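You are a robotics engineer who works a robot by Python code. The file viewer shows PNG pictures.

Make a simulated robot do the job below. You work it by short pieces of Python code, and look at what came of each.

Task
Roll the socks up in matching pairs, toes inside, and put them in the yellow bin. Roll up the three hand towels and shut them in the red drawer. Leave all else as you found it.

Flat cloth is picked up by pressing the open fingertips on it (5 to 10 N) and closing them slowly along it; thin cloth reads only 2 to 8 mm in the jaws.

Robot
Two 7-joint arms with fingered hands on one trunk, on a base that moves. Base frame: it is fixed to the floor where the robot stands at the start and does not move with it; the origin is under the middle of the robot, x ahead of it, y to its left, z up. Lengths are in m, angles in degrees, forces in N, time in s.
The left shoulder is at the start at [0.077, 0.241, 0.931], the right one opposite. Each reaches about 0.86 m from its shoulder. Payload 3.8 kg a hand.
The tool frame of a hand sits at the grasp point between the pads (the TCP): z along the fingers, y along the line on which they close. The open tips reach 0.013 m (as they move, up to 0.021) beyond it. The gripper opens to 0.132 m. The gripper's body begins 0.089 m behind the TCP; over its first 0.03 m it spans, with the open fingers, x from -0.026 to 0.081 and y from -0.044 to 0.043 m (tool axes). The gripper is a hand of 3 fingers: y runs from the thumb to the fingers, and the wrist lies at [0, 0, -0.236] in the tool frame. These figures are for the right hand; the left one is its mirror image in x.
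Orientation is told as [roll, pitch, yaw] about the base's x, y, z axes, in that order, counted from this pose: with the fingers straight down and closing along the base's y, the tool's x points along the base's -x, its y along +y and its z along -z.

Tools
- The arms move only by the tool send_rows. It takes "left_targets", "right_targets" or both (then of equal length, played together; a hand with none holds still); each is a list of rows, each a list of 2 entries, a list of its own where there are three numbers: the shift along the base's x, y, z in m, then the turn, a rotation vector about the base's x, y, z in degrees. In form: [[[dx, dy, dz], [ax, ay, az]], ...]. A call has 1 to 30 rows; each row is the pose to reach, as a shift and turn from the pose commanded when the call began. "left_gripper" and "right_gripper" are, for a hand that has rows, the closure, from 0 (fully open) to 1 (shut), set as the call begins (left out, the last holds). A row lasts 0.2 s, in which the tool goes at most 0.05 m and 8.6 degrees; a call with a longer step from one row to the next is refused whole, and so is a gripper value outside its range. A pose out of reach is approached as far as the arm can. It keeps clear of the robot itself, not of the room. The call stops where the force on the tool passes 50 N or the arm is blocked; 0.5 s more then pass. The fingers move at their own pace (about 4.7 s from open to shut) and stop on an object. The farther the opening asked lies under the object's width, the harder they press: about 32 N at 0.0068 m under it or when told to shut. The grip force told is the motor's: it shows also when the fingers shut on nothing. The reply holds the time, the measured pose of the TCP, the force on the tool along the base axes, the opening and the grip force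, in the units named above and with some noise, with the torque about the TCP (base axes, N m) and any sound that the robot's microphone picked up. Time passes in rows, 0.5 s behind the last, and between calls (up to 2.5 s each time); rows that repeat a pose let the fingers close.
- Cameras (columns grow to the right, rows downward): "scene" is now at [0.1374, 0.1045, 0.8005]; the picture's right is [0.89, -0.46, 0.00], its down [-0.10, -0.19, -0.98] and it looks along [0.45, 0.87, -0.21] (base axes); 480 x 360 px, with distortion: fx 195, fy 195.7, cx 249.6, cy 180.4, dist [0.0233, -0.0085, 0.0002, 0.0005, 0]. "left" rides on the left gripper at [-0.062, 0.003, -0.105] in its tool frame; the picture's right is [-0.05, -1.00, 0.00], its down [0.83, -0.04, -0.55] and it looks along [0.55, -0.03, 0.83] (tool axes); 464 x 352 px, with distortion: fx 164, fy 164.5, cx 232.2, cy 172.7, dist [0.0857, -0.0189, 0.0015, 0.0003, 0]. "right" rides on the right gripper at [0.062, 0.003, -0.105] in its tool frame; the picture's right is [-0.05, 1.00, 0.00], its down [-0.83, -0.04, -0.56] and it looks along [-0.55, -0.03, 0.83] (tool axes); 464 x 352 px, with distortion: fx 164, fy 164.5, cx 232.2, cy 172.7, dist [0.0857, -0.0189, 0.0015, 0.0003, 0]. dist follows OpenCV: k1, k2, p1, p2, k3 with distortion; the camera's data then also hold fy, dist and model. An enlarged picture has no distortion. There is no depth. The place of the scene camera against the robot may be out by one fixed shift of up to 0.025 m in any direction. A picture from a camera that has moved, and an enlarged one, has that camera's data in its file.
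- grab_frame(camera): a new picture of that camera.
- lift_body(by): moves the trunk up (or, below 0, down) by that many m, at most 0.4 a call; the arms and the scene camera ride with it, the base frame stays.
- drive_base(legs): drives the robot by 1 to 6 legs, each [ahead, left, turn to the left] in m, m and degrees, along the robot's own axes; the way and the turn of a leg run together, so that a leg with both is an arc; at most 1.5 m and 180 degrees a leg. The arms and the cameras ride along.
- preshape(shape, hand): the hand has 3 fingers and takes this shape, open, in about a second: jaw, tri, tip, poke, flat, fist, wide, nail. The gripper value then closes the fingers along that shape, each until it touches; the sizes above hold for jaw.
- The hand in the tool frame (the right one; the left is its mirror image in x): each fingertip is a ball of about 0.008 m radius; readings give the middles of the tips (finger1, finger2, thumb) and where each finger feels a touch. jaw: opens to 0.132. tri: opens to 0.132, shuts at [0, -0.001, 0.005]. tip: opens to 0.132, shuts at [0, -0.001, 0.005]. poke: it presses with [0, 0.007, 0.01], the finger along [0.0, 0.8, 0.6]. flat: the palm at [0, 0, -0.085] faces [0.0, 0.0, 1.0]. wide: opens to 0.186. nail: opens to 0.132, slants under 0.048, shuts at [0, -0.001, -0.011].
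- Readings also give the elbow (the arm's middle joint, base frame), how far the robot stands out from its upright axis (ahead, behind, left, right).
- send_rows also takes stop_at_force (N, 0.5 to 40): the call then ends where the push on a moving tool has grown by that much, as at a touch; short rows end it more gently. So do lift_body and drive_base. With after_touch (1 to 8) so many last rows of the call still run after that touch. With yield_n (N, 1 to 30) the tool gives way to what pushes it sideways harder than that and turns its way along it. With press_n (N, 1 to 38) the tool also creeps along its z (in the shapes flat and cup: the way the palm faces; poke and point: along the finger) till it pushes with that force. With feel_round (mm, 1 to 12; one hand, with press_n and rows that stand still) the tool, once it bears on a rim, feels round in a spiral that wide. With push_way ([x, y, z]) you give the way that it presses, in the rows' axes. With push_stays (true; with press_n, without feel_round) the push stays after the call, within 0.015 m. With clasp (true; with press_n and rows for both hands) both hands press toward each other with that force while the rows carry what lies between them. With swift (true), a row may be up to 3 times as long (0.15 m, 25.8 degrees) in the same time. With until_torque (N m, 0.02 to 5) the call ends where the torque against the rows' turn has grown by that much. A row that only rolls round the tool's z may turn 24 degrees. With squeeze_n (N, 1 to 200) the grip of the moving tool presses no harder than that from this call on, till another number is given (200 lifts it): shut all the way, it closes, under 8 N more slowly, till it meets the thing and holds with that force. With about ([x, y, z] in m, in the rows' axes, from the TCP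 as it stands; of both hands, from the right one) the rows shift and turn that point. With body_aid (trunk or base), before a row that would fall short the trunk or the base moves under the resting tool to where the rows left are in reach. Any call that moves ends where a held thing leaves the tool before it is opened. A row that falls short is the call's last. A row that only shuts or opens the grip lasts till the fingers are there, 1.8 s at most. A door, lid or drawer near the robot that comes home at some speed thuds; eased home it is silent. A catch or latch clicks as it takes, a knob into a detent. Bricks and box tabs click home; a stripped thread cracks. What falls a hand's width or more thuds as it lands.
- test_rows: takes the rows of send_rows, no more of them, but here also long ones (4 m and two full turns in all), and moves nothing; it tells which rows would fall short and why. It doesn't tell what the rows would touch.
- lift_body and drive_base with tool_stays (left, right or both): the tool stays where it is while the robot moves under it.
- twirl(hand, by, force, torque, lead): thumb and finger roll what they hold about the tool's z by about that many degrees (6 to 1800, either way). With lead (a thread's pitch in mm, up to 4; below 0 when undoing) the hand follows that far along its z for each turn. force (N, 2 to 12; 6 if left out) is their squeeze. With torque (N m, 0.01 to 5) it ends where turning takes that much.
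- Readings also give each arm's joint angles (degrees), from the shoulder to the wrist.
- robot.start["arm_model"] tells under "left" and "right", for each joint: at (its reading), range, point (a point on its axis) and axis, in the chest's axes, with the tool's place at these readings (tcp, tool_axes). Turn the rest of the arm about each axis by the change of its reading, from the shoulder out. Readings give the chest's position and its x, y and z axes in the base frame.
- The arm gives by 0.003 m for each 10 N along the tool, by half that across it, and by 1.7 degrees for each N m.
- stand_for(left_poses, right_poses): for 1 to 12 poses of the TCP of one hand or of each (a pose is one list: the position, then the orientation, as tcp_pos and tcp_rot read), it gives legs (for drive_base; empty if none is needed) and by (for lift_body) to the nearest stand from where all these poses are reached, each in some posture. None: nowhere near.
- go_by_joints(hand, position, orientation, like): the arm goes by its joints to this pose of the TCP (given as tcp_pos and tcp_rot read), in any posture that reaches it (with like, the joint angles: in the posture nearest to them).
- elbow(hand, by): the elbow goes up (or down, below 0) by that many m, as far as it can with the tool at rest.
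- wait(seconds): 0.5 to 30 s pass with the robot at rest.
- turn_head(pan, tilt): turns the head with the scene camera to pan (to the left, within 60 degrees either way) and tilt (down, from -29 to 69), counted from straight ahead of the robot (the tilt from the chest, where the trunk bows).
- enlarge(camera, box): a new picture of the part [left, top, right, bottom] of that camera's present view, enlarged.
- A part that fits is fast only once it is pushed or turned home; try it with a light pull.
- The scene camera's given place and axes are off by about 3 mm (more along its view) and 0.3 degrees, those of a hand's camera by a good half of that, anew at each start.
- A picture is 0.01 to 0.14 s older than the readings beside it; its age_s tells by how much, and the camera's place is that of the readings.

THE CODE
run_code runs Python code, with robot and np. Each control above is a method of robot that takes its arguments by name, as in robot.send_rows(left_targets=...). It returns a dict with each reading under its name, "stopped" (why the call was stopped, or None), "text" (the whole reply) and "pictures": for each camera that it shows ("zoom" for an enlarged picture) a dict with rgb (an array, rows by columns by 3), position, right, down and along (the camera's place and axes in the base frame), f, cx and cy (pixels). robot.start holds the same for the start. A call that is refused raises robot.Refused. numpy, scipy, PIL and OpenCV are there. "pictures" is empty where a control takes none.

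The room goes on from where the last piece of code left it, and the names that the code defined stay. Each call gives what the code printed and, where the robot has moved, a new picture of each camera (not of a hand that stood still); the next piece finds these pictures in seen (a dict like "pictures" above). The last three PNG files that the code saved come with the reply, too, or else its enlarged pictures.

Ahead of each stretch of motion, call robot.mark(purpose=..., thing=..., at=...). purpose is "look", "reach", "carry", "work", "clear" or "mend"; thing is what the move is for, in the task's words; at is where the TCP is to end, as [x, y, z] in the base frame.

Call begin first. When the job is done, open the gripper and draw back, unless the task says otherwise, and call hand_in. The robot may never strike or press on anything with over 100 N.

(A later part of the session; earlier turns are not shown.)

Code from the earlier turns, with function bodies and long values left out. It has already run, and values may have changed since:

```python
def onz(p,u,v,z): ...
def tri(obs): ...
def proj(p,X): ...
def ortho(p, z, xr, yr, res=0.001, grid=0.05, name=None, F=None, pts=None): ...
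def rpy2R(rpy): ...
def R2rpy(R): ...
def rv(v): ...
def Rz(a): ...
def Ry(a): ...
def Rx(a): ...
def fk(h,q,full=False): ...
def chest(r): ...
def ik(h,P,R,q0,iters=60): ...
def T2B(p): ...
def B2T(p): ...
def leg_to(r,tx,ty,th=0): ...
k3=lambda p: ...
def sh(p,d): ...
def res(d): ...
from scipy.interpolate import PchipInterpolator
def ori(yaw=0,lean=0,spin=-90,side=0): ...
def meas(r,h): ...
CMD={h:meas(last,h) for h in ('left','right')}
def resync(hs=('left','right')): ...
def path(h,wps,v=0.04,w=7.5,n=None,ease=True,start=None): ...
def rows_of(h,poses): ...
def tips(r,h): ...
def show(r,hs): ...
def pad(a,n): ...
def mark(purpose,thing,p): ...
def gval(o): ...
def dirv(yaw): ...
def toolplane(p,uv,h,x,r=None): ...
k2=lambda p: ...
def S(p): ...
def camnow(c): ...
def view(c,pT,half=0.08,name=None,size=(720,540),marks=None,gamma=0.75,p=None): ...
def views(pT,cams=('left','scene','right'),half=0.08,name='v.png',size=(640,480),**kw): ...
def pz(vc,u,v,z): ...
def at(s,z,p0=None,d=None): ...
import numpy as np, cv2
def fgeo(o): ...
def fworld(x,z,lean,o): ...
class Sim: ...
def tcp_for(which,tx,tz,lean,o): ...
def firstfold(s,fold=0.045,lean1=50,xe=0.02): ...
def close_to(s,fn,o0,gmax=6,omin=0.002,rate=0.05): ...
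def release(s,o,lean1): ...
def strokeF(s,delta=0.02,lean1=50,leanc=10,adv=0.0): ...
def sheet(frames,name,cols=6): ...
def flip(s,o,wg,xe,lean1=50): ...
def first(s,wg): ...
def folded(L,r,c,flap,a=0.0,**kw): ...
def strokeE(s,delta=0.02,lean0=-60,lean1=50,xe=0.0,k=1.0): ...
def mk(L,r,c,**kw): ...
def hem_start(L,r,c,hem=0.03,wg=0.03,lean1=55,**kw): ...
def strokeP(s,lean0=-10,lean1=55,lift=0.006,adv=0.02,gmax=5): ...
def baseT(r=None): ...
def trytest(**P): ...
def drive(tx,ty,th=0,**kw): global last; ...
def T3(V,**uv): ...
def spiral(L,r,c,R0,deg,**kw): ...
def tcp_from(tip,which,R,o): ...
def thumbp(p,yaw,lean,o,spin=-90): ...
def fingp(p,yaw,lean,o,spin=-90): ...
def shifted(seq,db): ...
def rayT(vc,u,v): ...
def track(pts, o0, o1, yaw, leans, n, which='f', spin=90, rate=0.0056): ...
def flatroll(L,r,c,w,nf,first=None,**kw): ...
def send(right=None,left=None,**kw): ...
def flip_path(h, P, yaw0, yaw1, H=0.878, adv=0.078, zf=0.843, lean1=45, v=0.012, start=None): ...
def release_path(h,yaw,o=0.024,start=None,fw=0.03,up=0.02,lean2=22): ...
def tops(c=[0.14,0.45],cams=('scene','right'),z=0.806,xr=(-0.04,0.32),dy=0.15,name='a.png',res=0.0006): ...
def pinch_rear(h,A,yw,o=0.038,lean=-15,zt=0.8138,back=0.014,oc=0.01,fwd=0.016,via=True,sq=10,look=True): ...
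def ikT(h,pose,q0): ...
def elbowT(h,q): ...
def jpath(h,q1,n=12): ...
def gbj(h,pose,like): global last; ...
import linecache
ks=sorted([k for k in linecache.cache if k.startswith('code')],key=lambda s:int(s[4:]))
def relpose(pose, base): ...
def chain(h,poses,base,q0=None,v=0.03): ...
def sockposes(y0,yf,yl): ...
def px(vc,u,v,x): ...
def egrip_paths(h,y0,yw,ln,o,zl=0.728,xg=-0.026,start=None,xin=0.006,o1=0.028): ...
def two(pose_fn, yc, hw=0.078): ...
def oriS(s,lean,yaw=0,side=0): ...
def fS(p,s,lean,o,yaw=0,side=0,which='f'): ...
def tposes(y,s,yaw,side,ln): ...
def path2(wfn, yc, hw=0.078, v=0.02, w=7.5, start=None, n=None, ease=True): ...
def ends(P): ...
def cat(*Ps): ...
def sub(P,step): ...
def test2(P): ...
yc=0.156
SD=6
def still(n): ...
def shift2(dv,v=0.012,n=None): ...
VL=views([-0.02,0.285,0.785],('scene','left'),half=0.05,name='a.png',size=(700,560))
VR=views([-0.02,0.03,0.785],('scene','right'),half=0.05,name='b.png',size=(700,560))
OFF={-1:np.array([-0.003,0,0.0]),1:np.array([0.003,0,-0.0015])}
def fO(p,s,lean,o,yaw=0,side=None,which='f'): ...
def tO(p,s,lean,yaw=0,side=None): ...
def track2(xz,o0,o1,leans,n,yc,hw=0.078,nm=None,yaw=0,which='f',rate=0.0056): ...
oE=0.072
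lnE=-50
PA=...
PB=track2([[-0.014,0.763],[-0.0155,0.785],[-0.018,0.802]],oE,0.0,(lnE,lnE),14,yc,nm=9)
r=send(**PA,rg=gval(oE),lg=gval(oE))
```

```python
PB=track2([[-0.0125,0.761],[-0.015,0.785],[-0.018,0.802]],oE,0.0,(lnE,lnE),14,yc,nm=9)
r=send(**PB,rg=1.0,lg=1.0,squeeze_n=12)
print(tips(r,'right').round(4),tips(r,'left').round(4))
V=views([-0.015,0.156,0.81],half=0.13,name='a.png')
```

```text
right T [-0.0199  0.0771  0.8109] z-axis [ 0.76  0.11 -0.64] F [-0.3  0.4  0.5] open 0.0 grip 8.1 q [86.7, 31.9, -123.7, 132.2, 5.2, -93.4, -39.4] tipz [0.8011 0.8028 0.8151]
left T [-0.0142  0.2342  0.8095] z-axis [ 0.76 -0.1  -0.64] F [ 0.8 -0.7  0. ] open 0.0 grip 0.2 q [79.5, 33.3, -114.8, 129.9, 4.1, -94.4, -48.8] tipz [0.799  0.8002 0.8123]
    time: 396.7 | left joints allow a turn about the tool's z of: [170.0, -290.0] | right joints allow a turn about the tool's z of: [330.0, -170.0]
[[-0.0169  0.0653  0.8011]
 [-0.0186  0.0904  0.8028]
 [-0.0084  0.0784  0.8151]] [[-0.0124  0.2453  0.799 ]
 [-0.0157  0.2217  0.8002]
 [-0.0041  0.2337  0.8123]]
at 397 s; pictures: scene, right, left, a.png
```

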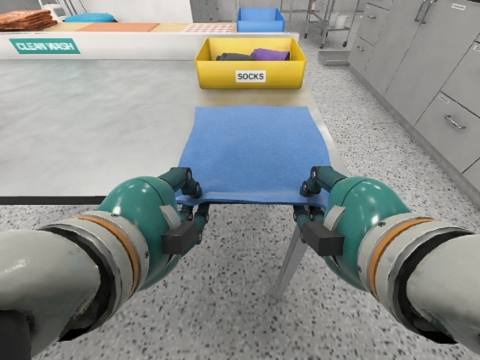

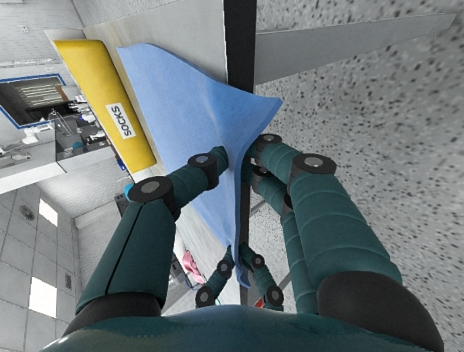

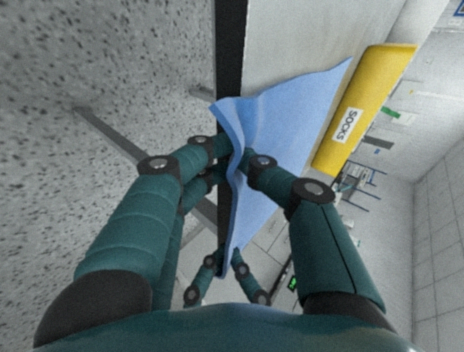

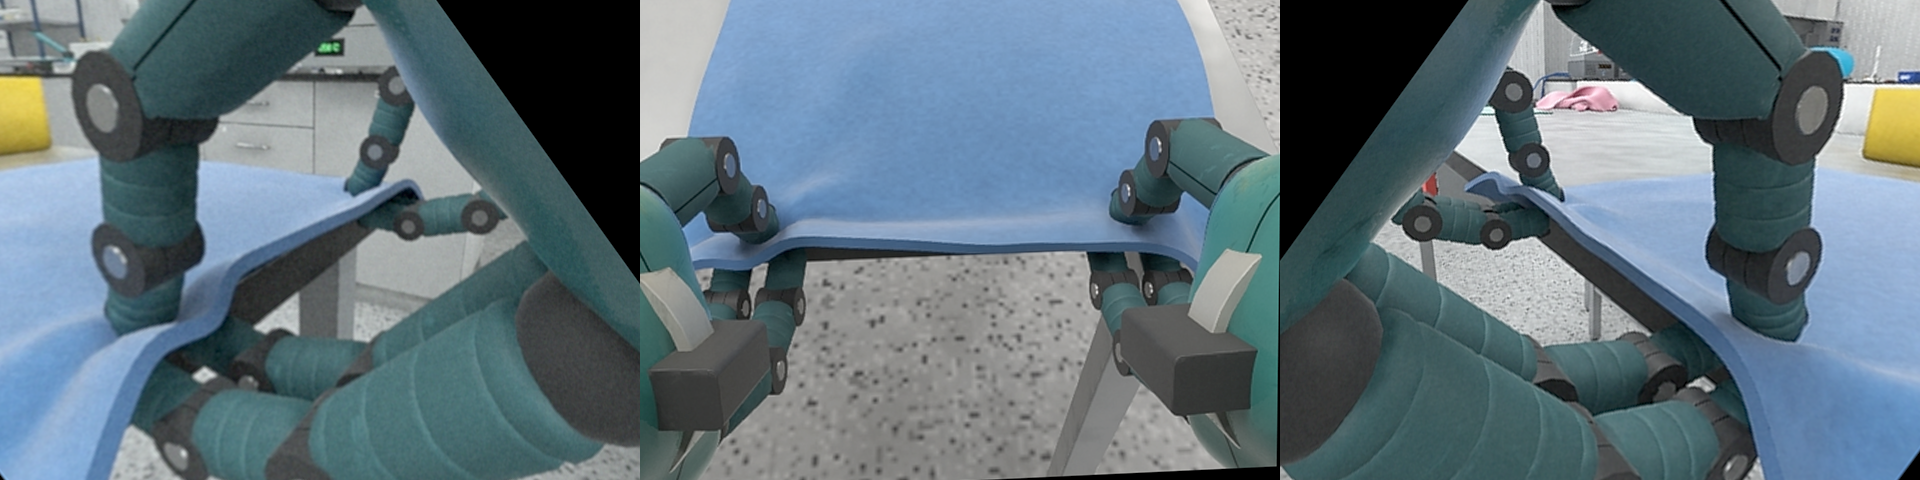

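```python
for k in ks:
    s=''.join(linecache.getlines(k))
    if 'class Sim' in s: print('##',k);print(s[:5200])
import time
t0=time.time()
for c_ in (0.016,0.019,0.022,0.025):
    s=Sim(L=0.2,r=0.0028,c=c_,x0=-0.042);s.hand=np.array([0,0.3,0,0.05]);s.run([(1.0,*s.hand)]);print(c_,s.p[0].round(4))
fr=[]
for c_ in (0.02,):
  for w_ in (0.045,0.055,0.065,0.075):
    for nf in (1,2,3,4):
        s=flatroll(0.30,0.0028,c_,w_,nf);s.run([(0.8,*s.hand)]);s.snap('c%.0f w%.0f n%d'%(c_*1e3,w_*1e3,nf));fr+=[np.vstack([s.frames[0][:30],s.frames[0][80:200]])]
sheet(fr,'a.png',4);print(time.time()-t0)
```

```text
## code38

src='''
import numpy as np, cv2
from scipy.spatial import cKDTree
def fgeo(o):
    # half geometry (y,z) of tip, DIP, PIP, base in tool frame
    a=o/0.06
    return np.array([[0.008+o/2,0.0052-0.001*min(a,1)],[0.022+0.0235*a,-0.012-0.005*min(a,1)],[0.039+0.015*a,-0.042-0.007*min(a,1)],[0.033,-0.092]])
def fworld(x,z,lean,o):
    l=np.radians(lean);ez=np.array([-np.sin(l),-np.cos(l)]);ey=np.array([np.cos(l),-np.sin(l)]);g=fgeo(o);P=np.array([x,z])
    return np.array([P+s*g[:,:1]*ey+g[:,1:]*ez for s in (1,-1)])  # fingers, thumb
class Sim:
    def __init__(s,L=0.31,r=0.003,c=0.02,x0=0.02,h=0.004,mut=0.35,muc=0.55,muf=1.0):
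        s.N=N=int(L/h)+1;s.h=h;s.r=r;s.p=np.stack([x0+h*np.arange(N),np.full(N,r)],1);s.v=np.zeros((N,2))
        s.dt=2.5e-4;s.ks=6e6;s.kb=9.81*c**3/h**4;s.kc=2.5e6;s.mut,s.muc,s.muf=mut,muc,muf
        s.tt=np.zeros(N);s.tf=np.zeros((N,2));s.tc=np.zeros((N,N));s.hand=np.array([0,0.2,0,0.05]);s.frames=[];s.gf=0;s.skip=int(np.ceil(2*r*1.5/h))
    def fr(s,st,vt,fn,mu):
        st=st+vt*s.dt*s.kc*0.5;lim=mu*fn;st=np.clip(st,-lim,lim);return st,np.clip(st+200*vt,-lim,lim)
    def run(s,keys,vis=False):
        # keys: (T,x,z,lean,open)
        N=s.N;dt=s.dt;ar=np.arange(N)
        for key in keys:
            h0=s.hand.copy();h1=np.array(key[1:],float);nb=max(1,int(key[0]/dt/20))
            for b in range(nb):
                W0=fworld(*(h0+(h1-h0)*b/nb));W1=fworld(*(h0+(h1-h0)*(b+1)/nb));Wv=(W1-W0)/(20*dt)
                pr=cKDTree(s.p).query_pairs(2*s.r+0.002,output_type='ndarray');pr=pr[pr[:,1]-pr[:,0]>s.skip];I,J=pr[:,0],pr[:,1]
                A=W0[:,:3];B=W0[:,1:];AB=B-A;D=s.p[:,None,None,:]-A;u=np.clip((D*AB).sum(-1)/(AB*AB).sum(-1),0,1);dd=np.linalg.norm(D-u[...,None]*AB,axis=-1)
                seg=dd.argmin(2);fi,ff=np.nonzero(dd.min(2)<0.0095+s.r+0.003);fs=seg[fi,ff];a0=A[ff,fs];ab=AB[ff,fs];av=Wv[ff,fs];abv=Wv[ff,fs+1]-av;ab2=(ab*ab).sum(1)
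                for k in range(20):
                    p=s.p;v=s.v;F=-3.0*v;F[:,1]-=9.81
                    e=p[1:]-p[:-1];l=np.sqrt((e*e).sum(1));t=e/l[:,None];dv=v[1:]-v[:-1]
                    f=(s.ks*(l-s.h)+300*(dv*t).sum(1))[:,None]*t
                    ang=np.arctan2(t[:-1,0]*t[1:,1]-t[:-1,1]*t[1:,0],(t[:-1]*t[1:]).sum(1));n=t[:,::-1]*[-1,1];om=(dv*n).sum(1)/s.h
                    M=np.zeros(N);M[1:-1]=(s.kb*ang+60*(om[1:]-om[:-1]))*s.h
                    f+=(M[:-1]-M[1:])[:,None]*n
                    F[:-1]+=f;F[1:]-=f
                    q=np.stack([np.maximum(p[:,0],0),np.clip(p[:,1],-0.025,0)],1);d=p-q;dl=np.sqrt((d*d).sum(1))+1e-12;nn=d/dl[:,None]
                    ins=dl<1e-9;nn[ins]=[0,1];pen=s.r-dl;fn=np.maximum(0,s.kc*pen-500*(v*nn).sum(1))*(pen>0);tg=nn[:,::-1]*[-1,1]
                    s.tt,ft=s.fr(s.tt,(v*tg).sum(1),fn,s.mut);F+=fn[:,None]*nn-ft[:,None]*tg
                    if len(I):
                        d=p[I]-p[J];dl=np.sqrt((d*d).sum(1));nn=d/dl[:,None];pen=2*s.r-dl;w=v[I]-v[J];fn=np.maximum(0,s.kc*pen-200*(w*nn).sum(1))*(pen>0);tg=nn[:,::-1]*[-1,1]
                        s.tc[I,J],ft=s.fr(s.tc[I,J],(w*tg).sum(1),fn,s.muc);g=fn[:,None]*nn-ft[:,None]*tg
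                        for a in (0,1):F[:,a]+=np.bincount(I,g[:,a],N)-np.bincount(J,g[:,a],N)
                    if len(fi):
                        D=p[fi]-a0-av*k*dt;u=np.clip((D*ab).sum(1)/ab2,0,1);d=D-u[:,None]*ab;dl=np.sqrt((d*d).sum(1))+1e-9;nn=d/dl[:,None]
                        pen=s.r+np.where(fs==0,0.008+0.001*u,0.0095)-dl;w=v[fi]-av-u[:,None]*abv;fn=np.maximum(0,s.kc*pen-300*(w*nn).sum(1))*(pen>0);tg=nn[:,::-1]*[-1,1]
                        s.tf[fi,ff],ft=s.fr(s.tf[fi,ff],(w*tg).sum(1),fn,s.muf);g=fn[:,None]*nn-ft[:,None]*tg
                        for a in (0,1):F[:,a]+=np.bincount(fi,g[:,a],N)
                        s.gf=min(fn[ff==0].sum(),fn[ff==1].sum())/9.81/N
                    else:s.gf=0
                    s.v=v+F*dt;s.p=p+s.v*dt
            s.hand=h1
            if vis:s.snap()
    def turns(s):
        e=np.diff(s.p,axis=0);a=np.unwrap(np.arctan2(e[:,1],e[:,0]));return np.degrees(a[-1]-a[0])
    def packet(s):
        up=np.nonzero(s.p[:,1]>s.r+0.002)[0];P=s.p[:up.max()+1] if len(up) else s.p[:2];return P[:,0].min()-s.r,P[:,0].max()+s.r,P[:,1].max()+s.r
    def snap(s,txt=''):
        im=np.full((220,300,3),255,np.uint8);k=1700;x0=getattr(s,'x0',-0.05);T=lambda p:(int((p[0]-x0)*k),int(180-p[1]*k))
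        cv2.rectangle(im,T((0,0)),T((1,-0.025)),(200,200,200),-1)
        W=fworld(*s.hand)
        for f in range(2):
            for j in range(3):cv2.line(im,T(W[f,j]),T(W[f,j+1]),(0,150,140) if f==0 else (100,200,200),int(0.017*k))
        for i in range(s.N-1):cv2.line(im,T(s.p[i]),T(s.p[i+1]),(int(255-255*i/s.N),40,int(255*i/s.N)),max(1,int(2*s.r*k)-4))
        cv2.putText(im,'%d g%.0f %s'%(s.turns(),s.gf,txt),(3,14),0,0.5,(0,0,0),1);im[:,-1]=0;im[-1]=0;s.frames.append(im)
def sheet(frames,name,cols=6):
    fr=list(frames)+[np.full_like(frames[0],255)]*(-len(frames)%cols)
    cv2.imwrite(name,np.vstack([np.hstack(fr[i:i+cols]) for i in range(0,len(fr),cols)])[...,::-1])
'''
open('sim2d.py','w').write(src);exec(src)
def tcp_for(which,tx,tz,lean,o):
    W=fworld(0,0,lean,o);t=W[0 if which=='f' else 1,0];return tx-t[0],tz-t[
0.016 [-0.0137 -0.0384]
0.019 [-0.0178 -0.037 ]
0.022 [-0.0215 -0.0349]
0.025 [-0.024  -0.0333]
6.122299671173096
at 397 s; pictures: a.png
```

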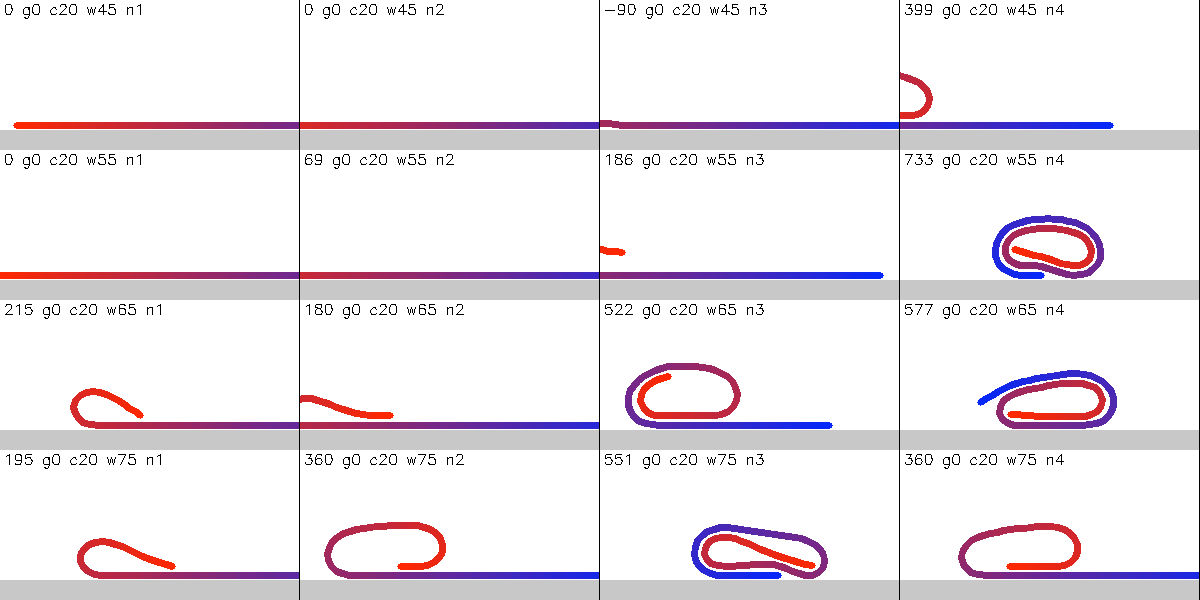

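```python
for l1,yw1 in ((46,-5),(43,-5),(40,-6)):
    PF=path2(lambda y,s:[tO([-0.016,y,0.84],s,-34),tO([-0.006,y,0.876],s,-3),tO([0.014,y,0.882],s,15,-1),tO([0.042,y,0.870],s,l1-12,yw1+1),tO([0.063,y,0.850],s,l1-2,yw1),tO([0.070,y,0.839],s,l1,yw1)],yc,v=0.013)
    t=trytest(**PF);print(l1,t,len(PF['right']))
    if t=='OK':break
if t=='OK':
    mark('work','blue towel',PF['right'][-1][0])
    r=send(**PF)
    V=views([0.05,0.156,0.82],('scene',),half=0.12,name='v.png',size=(1200,600))
    Va=views([0.05,0.285,0.82],('left','scene'),half=0.05,name='a.png',size=(800,600))
    Vb=views([0.05,0.03,0.82],('scene','right'),half=0.05,name='b.png',size=(800,600))
```

```text
46 left hand would fall short: row 15, 16 (row 15: the arm is stretched; short by 0.005 m and 1.0 degrees; the last pose is in reach with the trunk moved / right hand would fall short: row 16 (row 16: the arm is stretched; short by 0.005 m and 1.0 degrees; the last pose is in reach with the trunk moved by 16
43 left hand would fall short: row 16 (row 16: the arm is stretched; short by 0.004 m and 1.0 degrees; the last pose is in reach with the trunk moved by  16
40 OK 16
right T [0.0662 0.078  0.8397] z-axis [-0.63  0.17 -0.76] F [-0.7  1.6  0.4] open 0.0 grip 12.0 q [87.7, 21.6, -100.3, 36.3, 135.6, -96.7, -146.8] tipz [0.8383 0.8394 0.8333]
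left T [0.0724 0.2338 0.8377] z-axis [-0.62 -0.17 -0.76] F [ 0.3 -0.1 -0.1] open 0.0 grip 11.6 q [84.9, 16.3, -89.6, 27.5, 125.4, -101.5, -146.6] tipz [0.8347 0.839  0.8299]
    time: 401.0 | left joints allow a turn about the tool's z of: [20.0, -320.0] | right joints allow a turn about the tool's z of: [320.0, -30.0]
at 402 s; pictures: scene, right, left, v.png, a.png, b.png
```

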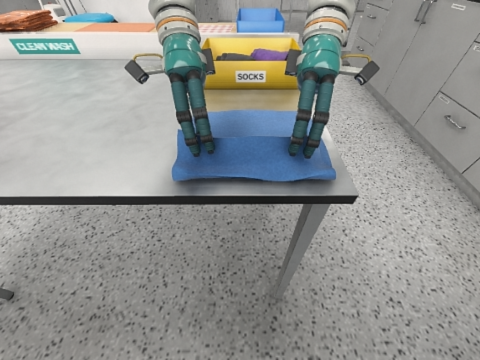

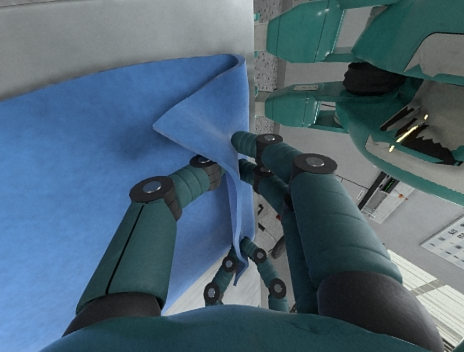

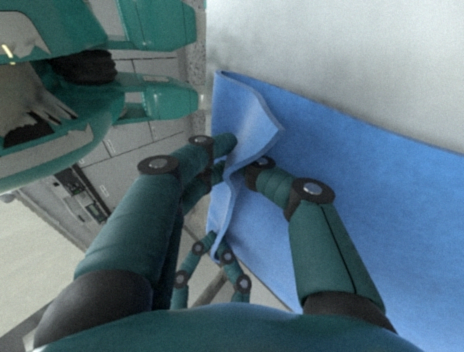

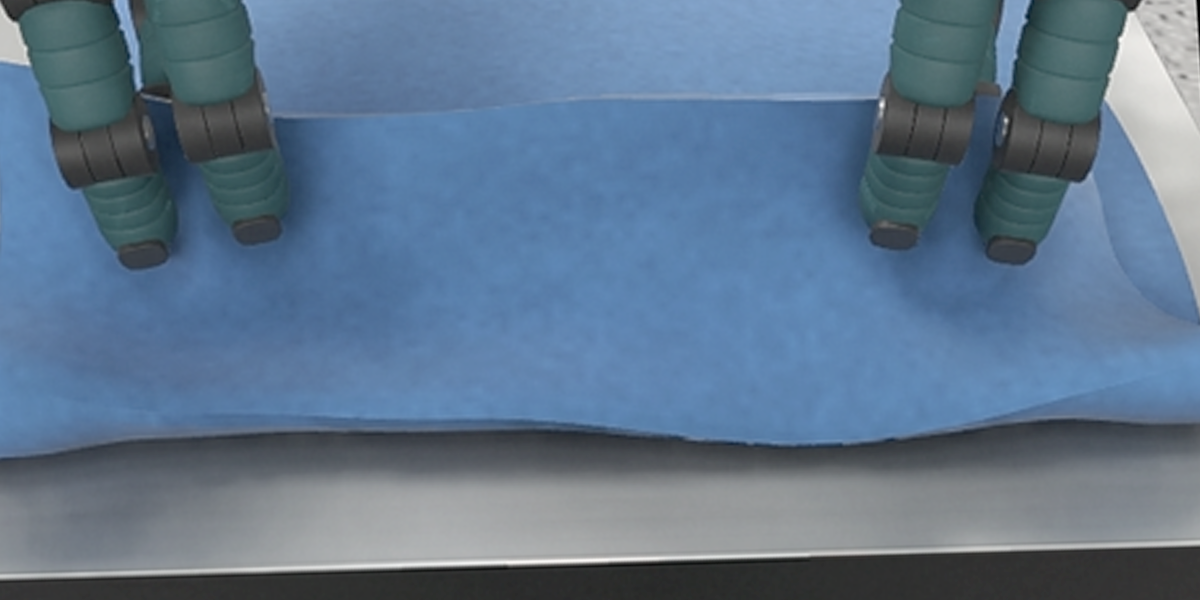

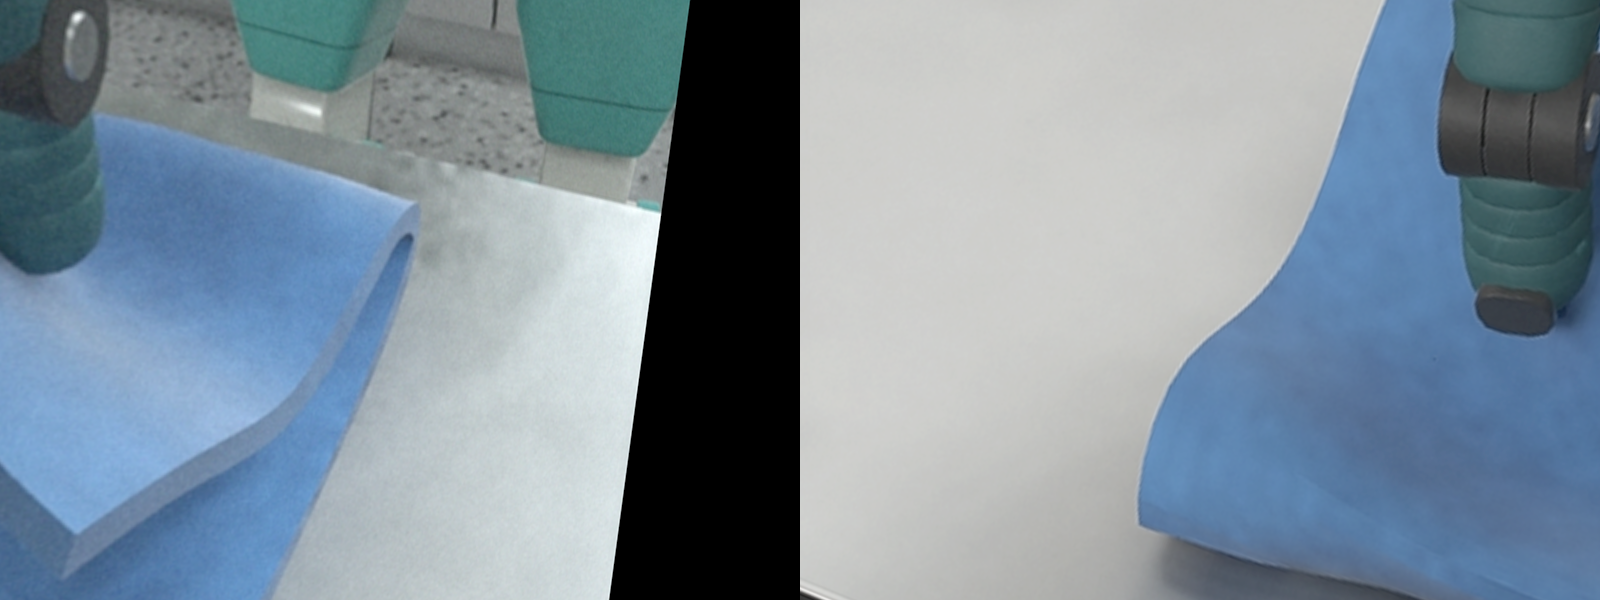

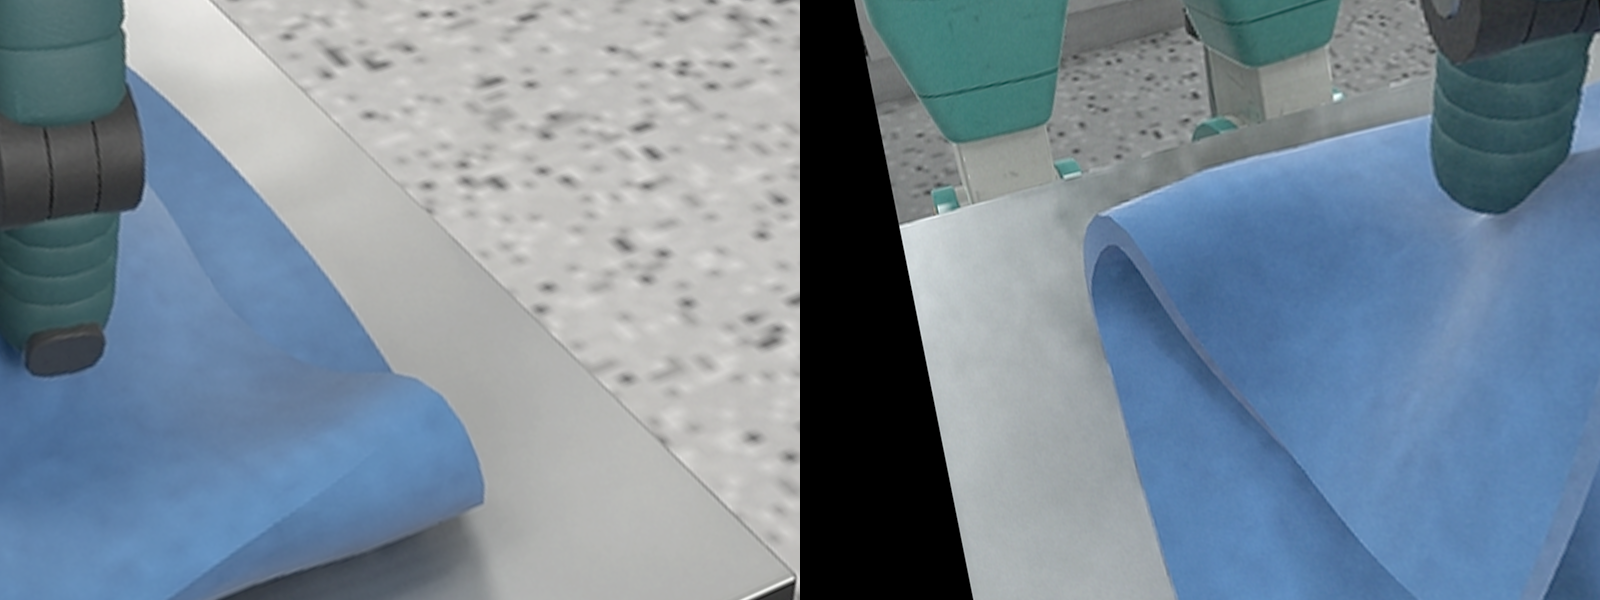

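```python
def cur(s): 
    h='right' if s<0 else 'left';return CMD[h][0]-OFF[s]
def rel2(lean1,yw1,fw=0.028,up=0.03,lean2=8,hw=0.078):
    x,z=cur(-1)[0]/2+cur(1)[0]/2,cur(-1)[2]/2+cur(1)[2]/2
    A=path2(lambda y,s:[tO([x+0.002,y,z+0.003],s,lean1-2,yw1)],yc,hw,n=2)
    B=path2(lambda y,s:[tO([x+0.6*fw,y,z+0.004],s,lean1*0.6+lean2*0.4-3,yw1*0.7),tO([x+fw,y,z+up*0.45],s,lean1*0.25+lean2*0.75,yw1*0.3),tO([x+fw*0.7,y,z+up],s,lean2,0)],yc,hw,v=0.011,start=ends(A))
    return cat(A,B)
PR=rel2(40,-6)
t=trytest(**PR);print(t,len(PR['right']))
if t=='OK':
    r=send(**PR,rg=gval(0.03),lg=gval(0.03))
    V=views([0.05,0.156,0.82],('scene',),half=0.16,name='v.png',size=(1400,600))
    Va=views([0.05,0.285,0.81],('left',),half=0.06,name='a.png',size=(800,600))
    Vb=views([0.05,0.03,0.81],('right',),half=0.06,name='b.png',size=(800,600))
```

```text
OK 8
right T [0.086  0.0777 0.8683] z-axis [-0.14  0.1  -0.99] F [-0.6  0.8  0.2] open 0.032 grip 0.0 q [103.0, 40.7, -108.2, 84.0, 117.6, -59.6, -128.0] tipz [0.8661 0.8675 0.8607]
left T [0.092  0.234  0.8665] z-axis [-0.14 -0.1  -0.99] F [ 0.8  0.4 -0.3] open 0.032 grip 0.0 q [95.1, 39.2, -95.1, 80.9, 107.7, -68.2, -124.2] tipz [0.8634 0.8656 0.8588]
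    time: 406.9 | left joints allow a turn about the tool's z of: [50.0, -320.0] | right joints allow a turn about the tool's z of: [320.0, -50.0]
at 407 s; pictures: scene, right, left, v.png, a.png, b.png
```

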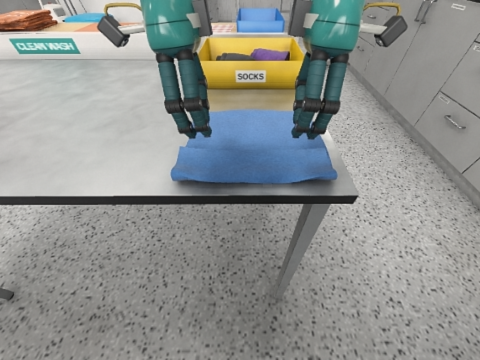

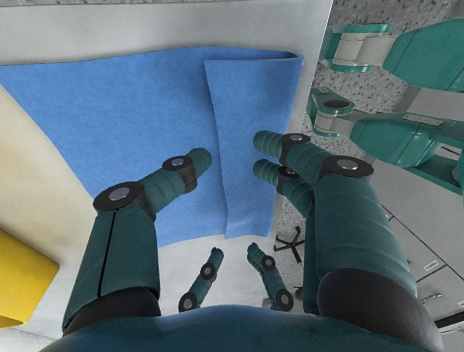

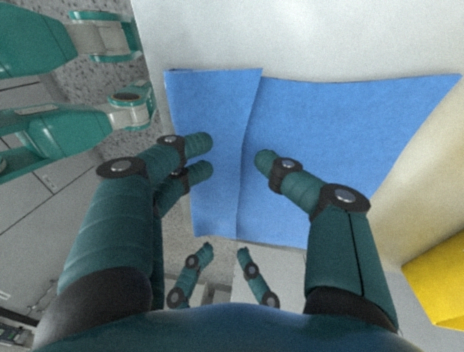

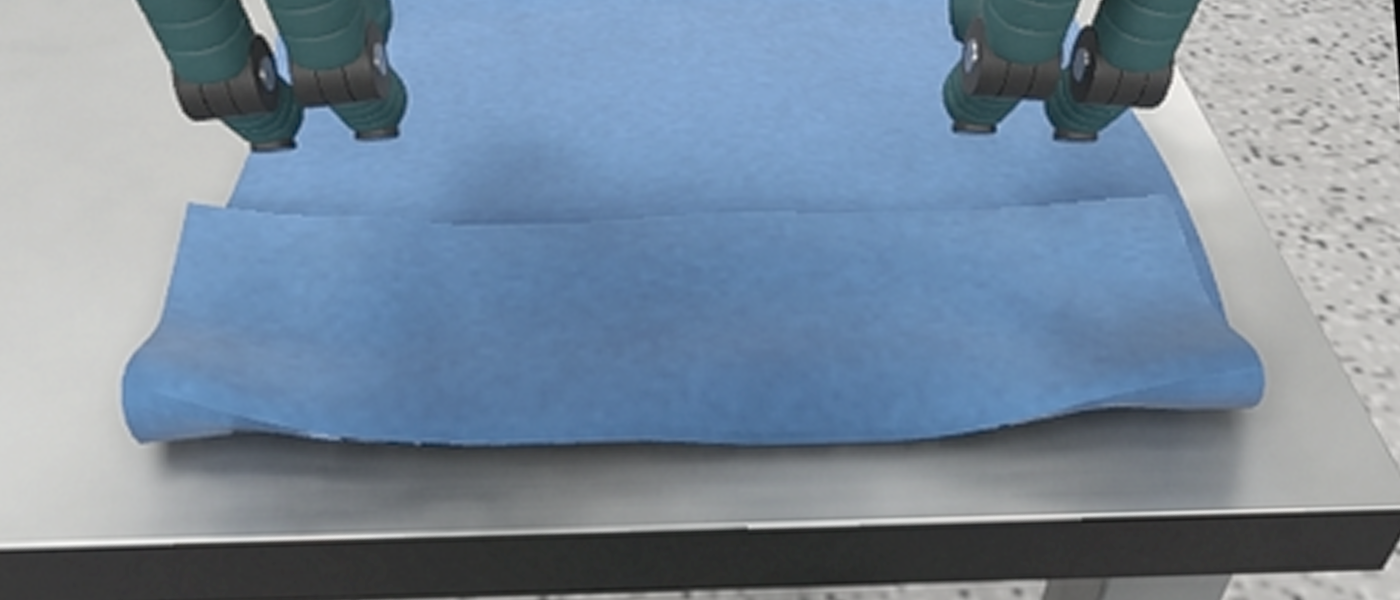

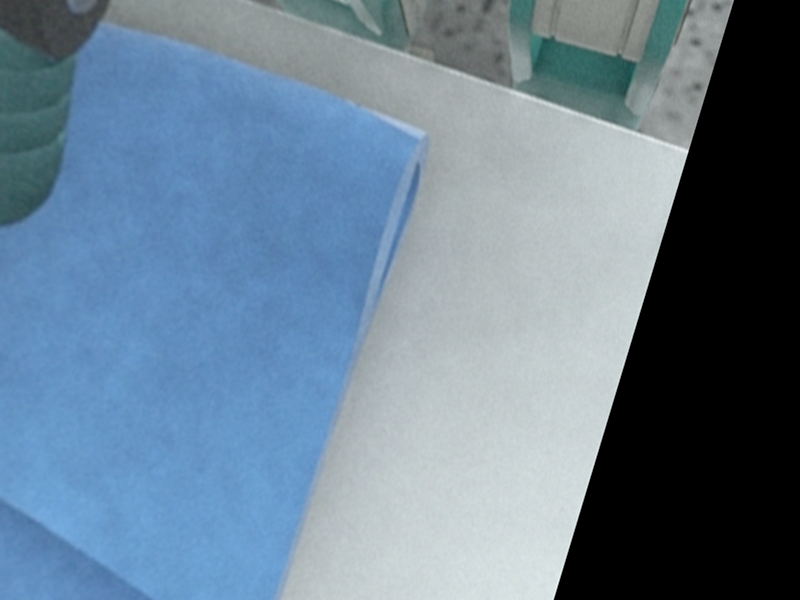

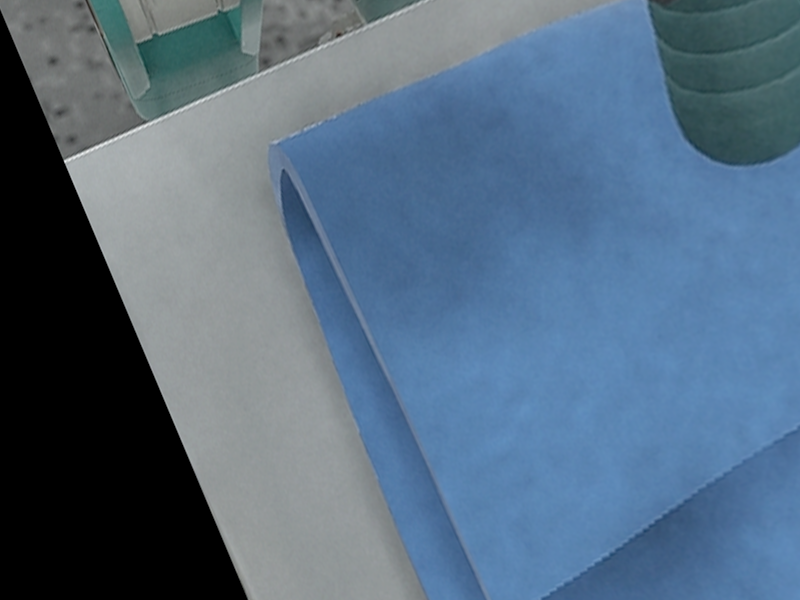

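```python
tops([0.12,0.156],('scene','right'),z=0.809,xr=(-0.02,0.30),dy=0.16,name='a.png',res=0.0004)
tops([0.12,0.156],('left',),z=0.809,xr=(-0.02,0.30),dy=0.16,name='b.png',res=0.0004)
```

```text
at 407 s; pictures: a.png, b.png
```

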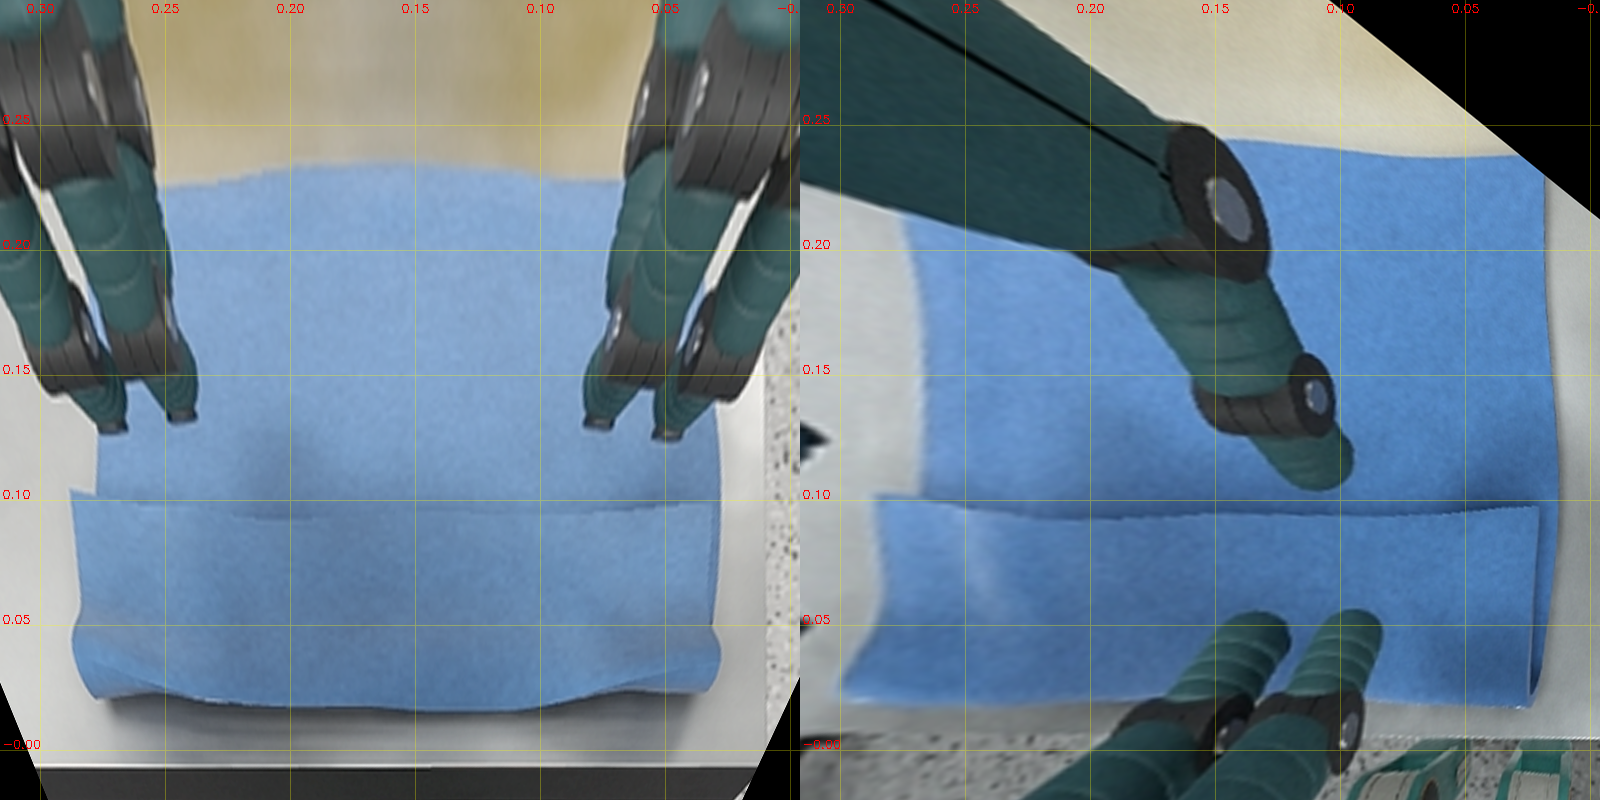

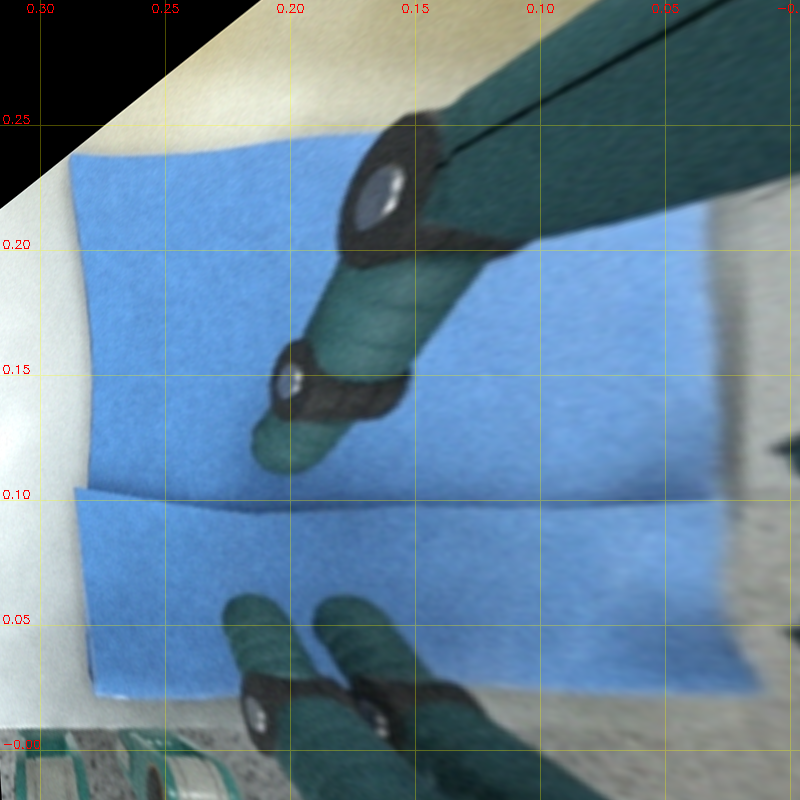

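```python
def ft(xf,zf,zt,o,y,s,yaw=0):
    # fingers at (xf,zf), thumb at height zt
    ln=-np.degrees(np.arcsin((zt-zf-0.001)/(o+0.0165)))
    return fO([xf,y,zf],s,ln,o,yaw)
def closeP(f,o0,o1,n,hw=0.078,rate=0.0056):
    # f(o,frac,y,s) -> pose, while the grip goes from o0 to o1
    P={'right':[],'left':[]}
    for i in range(1,n+1):
        o=o0+np.sign(o1-o0)*min(abs(o1-o0),rate*i)
        for h,s in (('right',-1),('left',1)): P[h].append(f(o,i/n,yc+s*hw,s))
    return P
oG=0.092
PA=path2(lambda y,s:[ft(0.012,0.85,0.853,oG,y,s),ft(0.007,0.8152,0.8188,oG,y,s)],yc,n=11)
PB=closeP(lambda o,f,y,s:ft(0.007,0.8152,0.8188,o,y,s),oG,0.062,6)
t=trytest(**cat(PA,PB));print(t)
if t=='OK':
    mark('work','blue towel',PB['right'][-1][0])
    r=send(**PA,rg=gval(oG),lg=gval(oG));print(tips(r,'right').round(4),tips(r,'left').round(4))
    Va=views([0.07,0.078,0.815],('left',),half=0.06,name='a.png',size=(900,500))
    Vb=views([0.07,0.234,0.815],('right',),half=0.06,name='b.png',size=(900,500))
```

```text
OK
right T [0.0582 0.0771 0.8214] z-axis [ 0.02  0.1  -0.99] F [-0.3  0.8  0.6] open 0.0909 grip 0.0 q [104.1, 41.2, -116.5, 98.4, 99.3, -43.1, -109.0] tipz [0.814  0.8162 0.8185]
left T [0.0642 0.2343 0.8202] z-axis [ 0.03 -0.1  -0.99] F [0.5 0.4 0. ] open 0.0881 grip 0.0 q [94.3, 41.5, -101.9, 95.8, 90.9, -54.8, -107.6] tipz [0.8125 0.8147 0.8175]
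    time: 409.5 | left joints allow a turn about the tool's z of: [60.0, -280.0] | right joints allow a turn about the tool's z of: [310.0, -60.0]
[[0.0047 0.0655 0.814 ]
 [0.0059 0.0898 0.8162]
 [0.1127 0.0776 0.8185]] [[0.0105 0.2459 0.8125]
 [0.0105 0.2224 0.8147]
 [0.1193 0.2339 0.8175]]
at 410 s; pictures: scene, right, left, a.png, b.png
```

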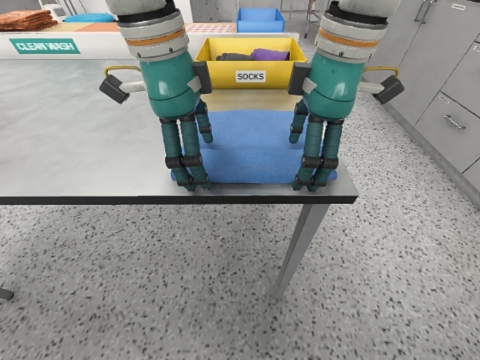

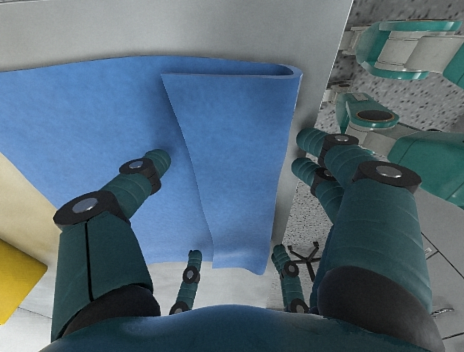

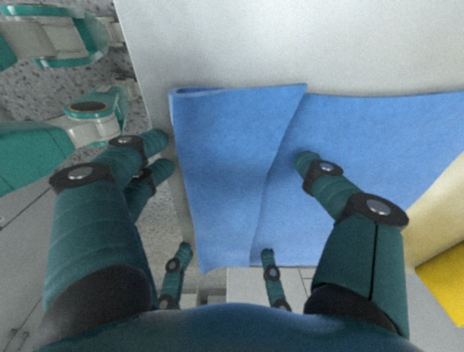

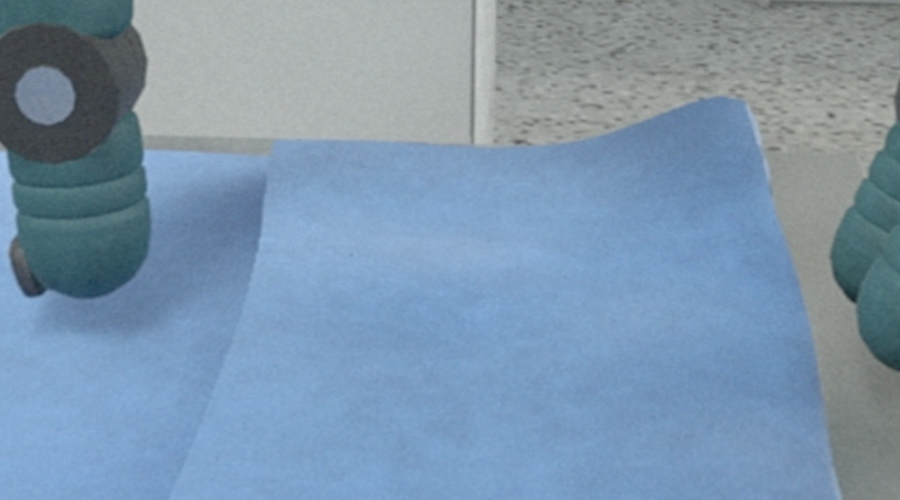

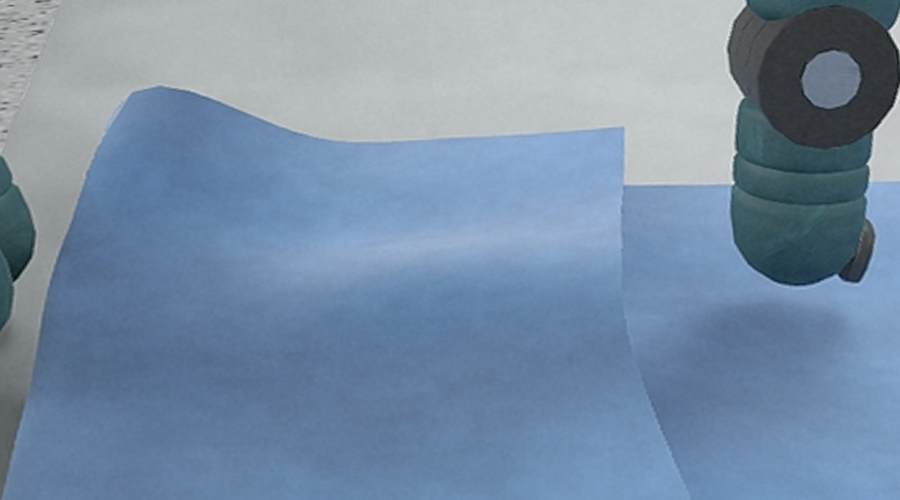

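```python
zt=lambda o:np.interp(o,[0.04,0.075],[0.8185,0.8152])
PB=cat(path2(lambda y,s:[ft(0.007,0.8152,0.8152,oG,y,s)],yc,n=1))
r=send(**PB,quiet=True)
PB=closeP(lambda o,f,y,s:ft(0.007,0.8152,zt(o),o,y,s),oG,0.062,6)
r=send(**PB,rg=gval(0.062),lg=gval(0.062));print(tips(r,'right').round(4),tips(r,'left').round(4))
Va=views([0.06,0.078,0.815],('left',),half=0.06,name='a.png',size=(900,500))
Vb=views([0.06,0.234,0.815],('right',),half=0.06,name='b.png',size=(900,500))
```

```text
right T [0.0432 0.0774 0.8198] z-axis [ 0.    0.1  -0.99] F [-0.4  1.   0.8] open 0.0403 grip 2.2 q [104.0, 41.6, -116.4, 100.5, 99.0, -43.3, -107.7] tipz [0.8145 0.8174 0.8168]
left T [0.0483 0.2337 0.8183] z-axis [ 0.   -0.1  -0.99] F [ 0.8 -0.2 -0.3] open 0.0398 grip 1.9 q [94.0, 42.0, -101.8, 98.0, 91.0, -55.2, -106.2] tipz [0.8127 0.8151 0.8152]
    time: 411.8 | left joints allow a turn about the tool's z of: [60.0, -280.0] | right joints allow a turn about the tool's z of: [310.0, -60.0]
[[0.0191 0.0656 0.8145]
 [0.0202 0.0894 0.8174]
 [0.0742 0.078  0.8168]] [[0.0242 0.2459 0.8127]
 [0.0263 0.2219 0.8151]
 [0.0781 0.233  0.8152]]
at 412 s; pictures: scene, right, left, a.png, b.png
```

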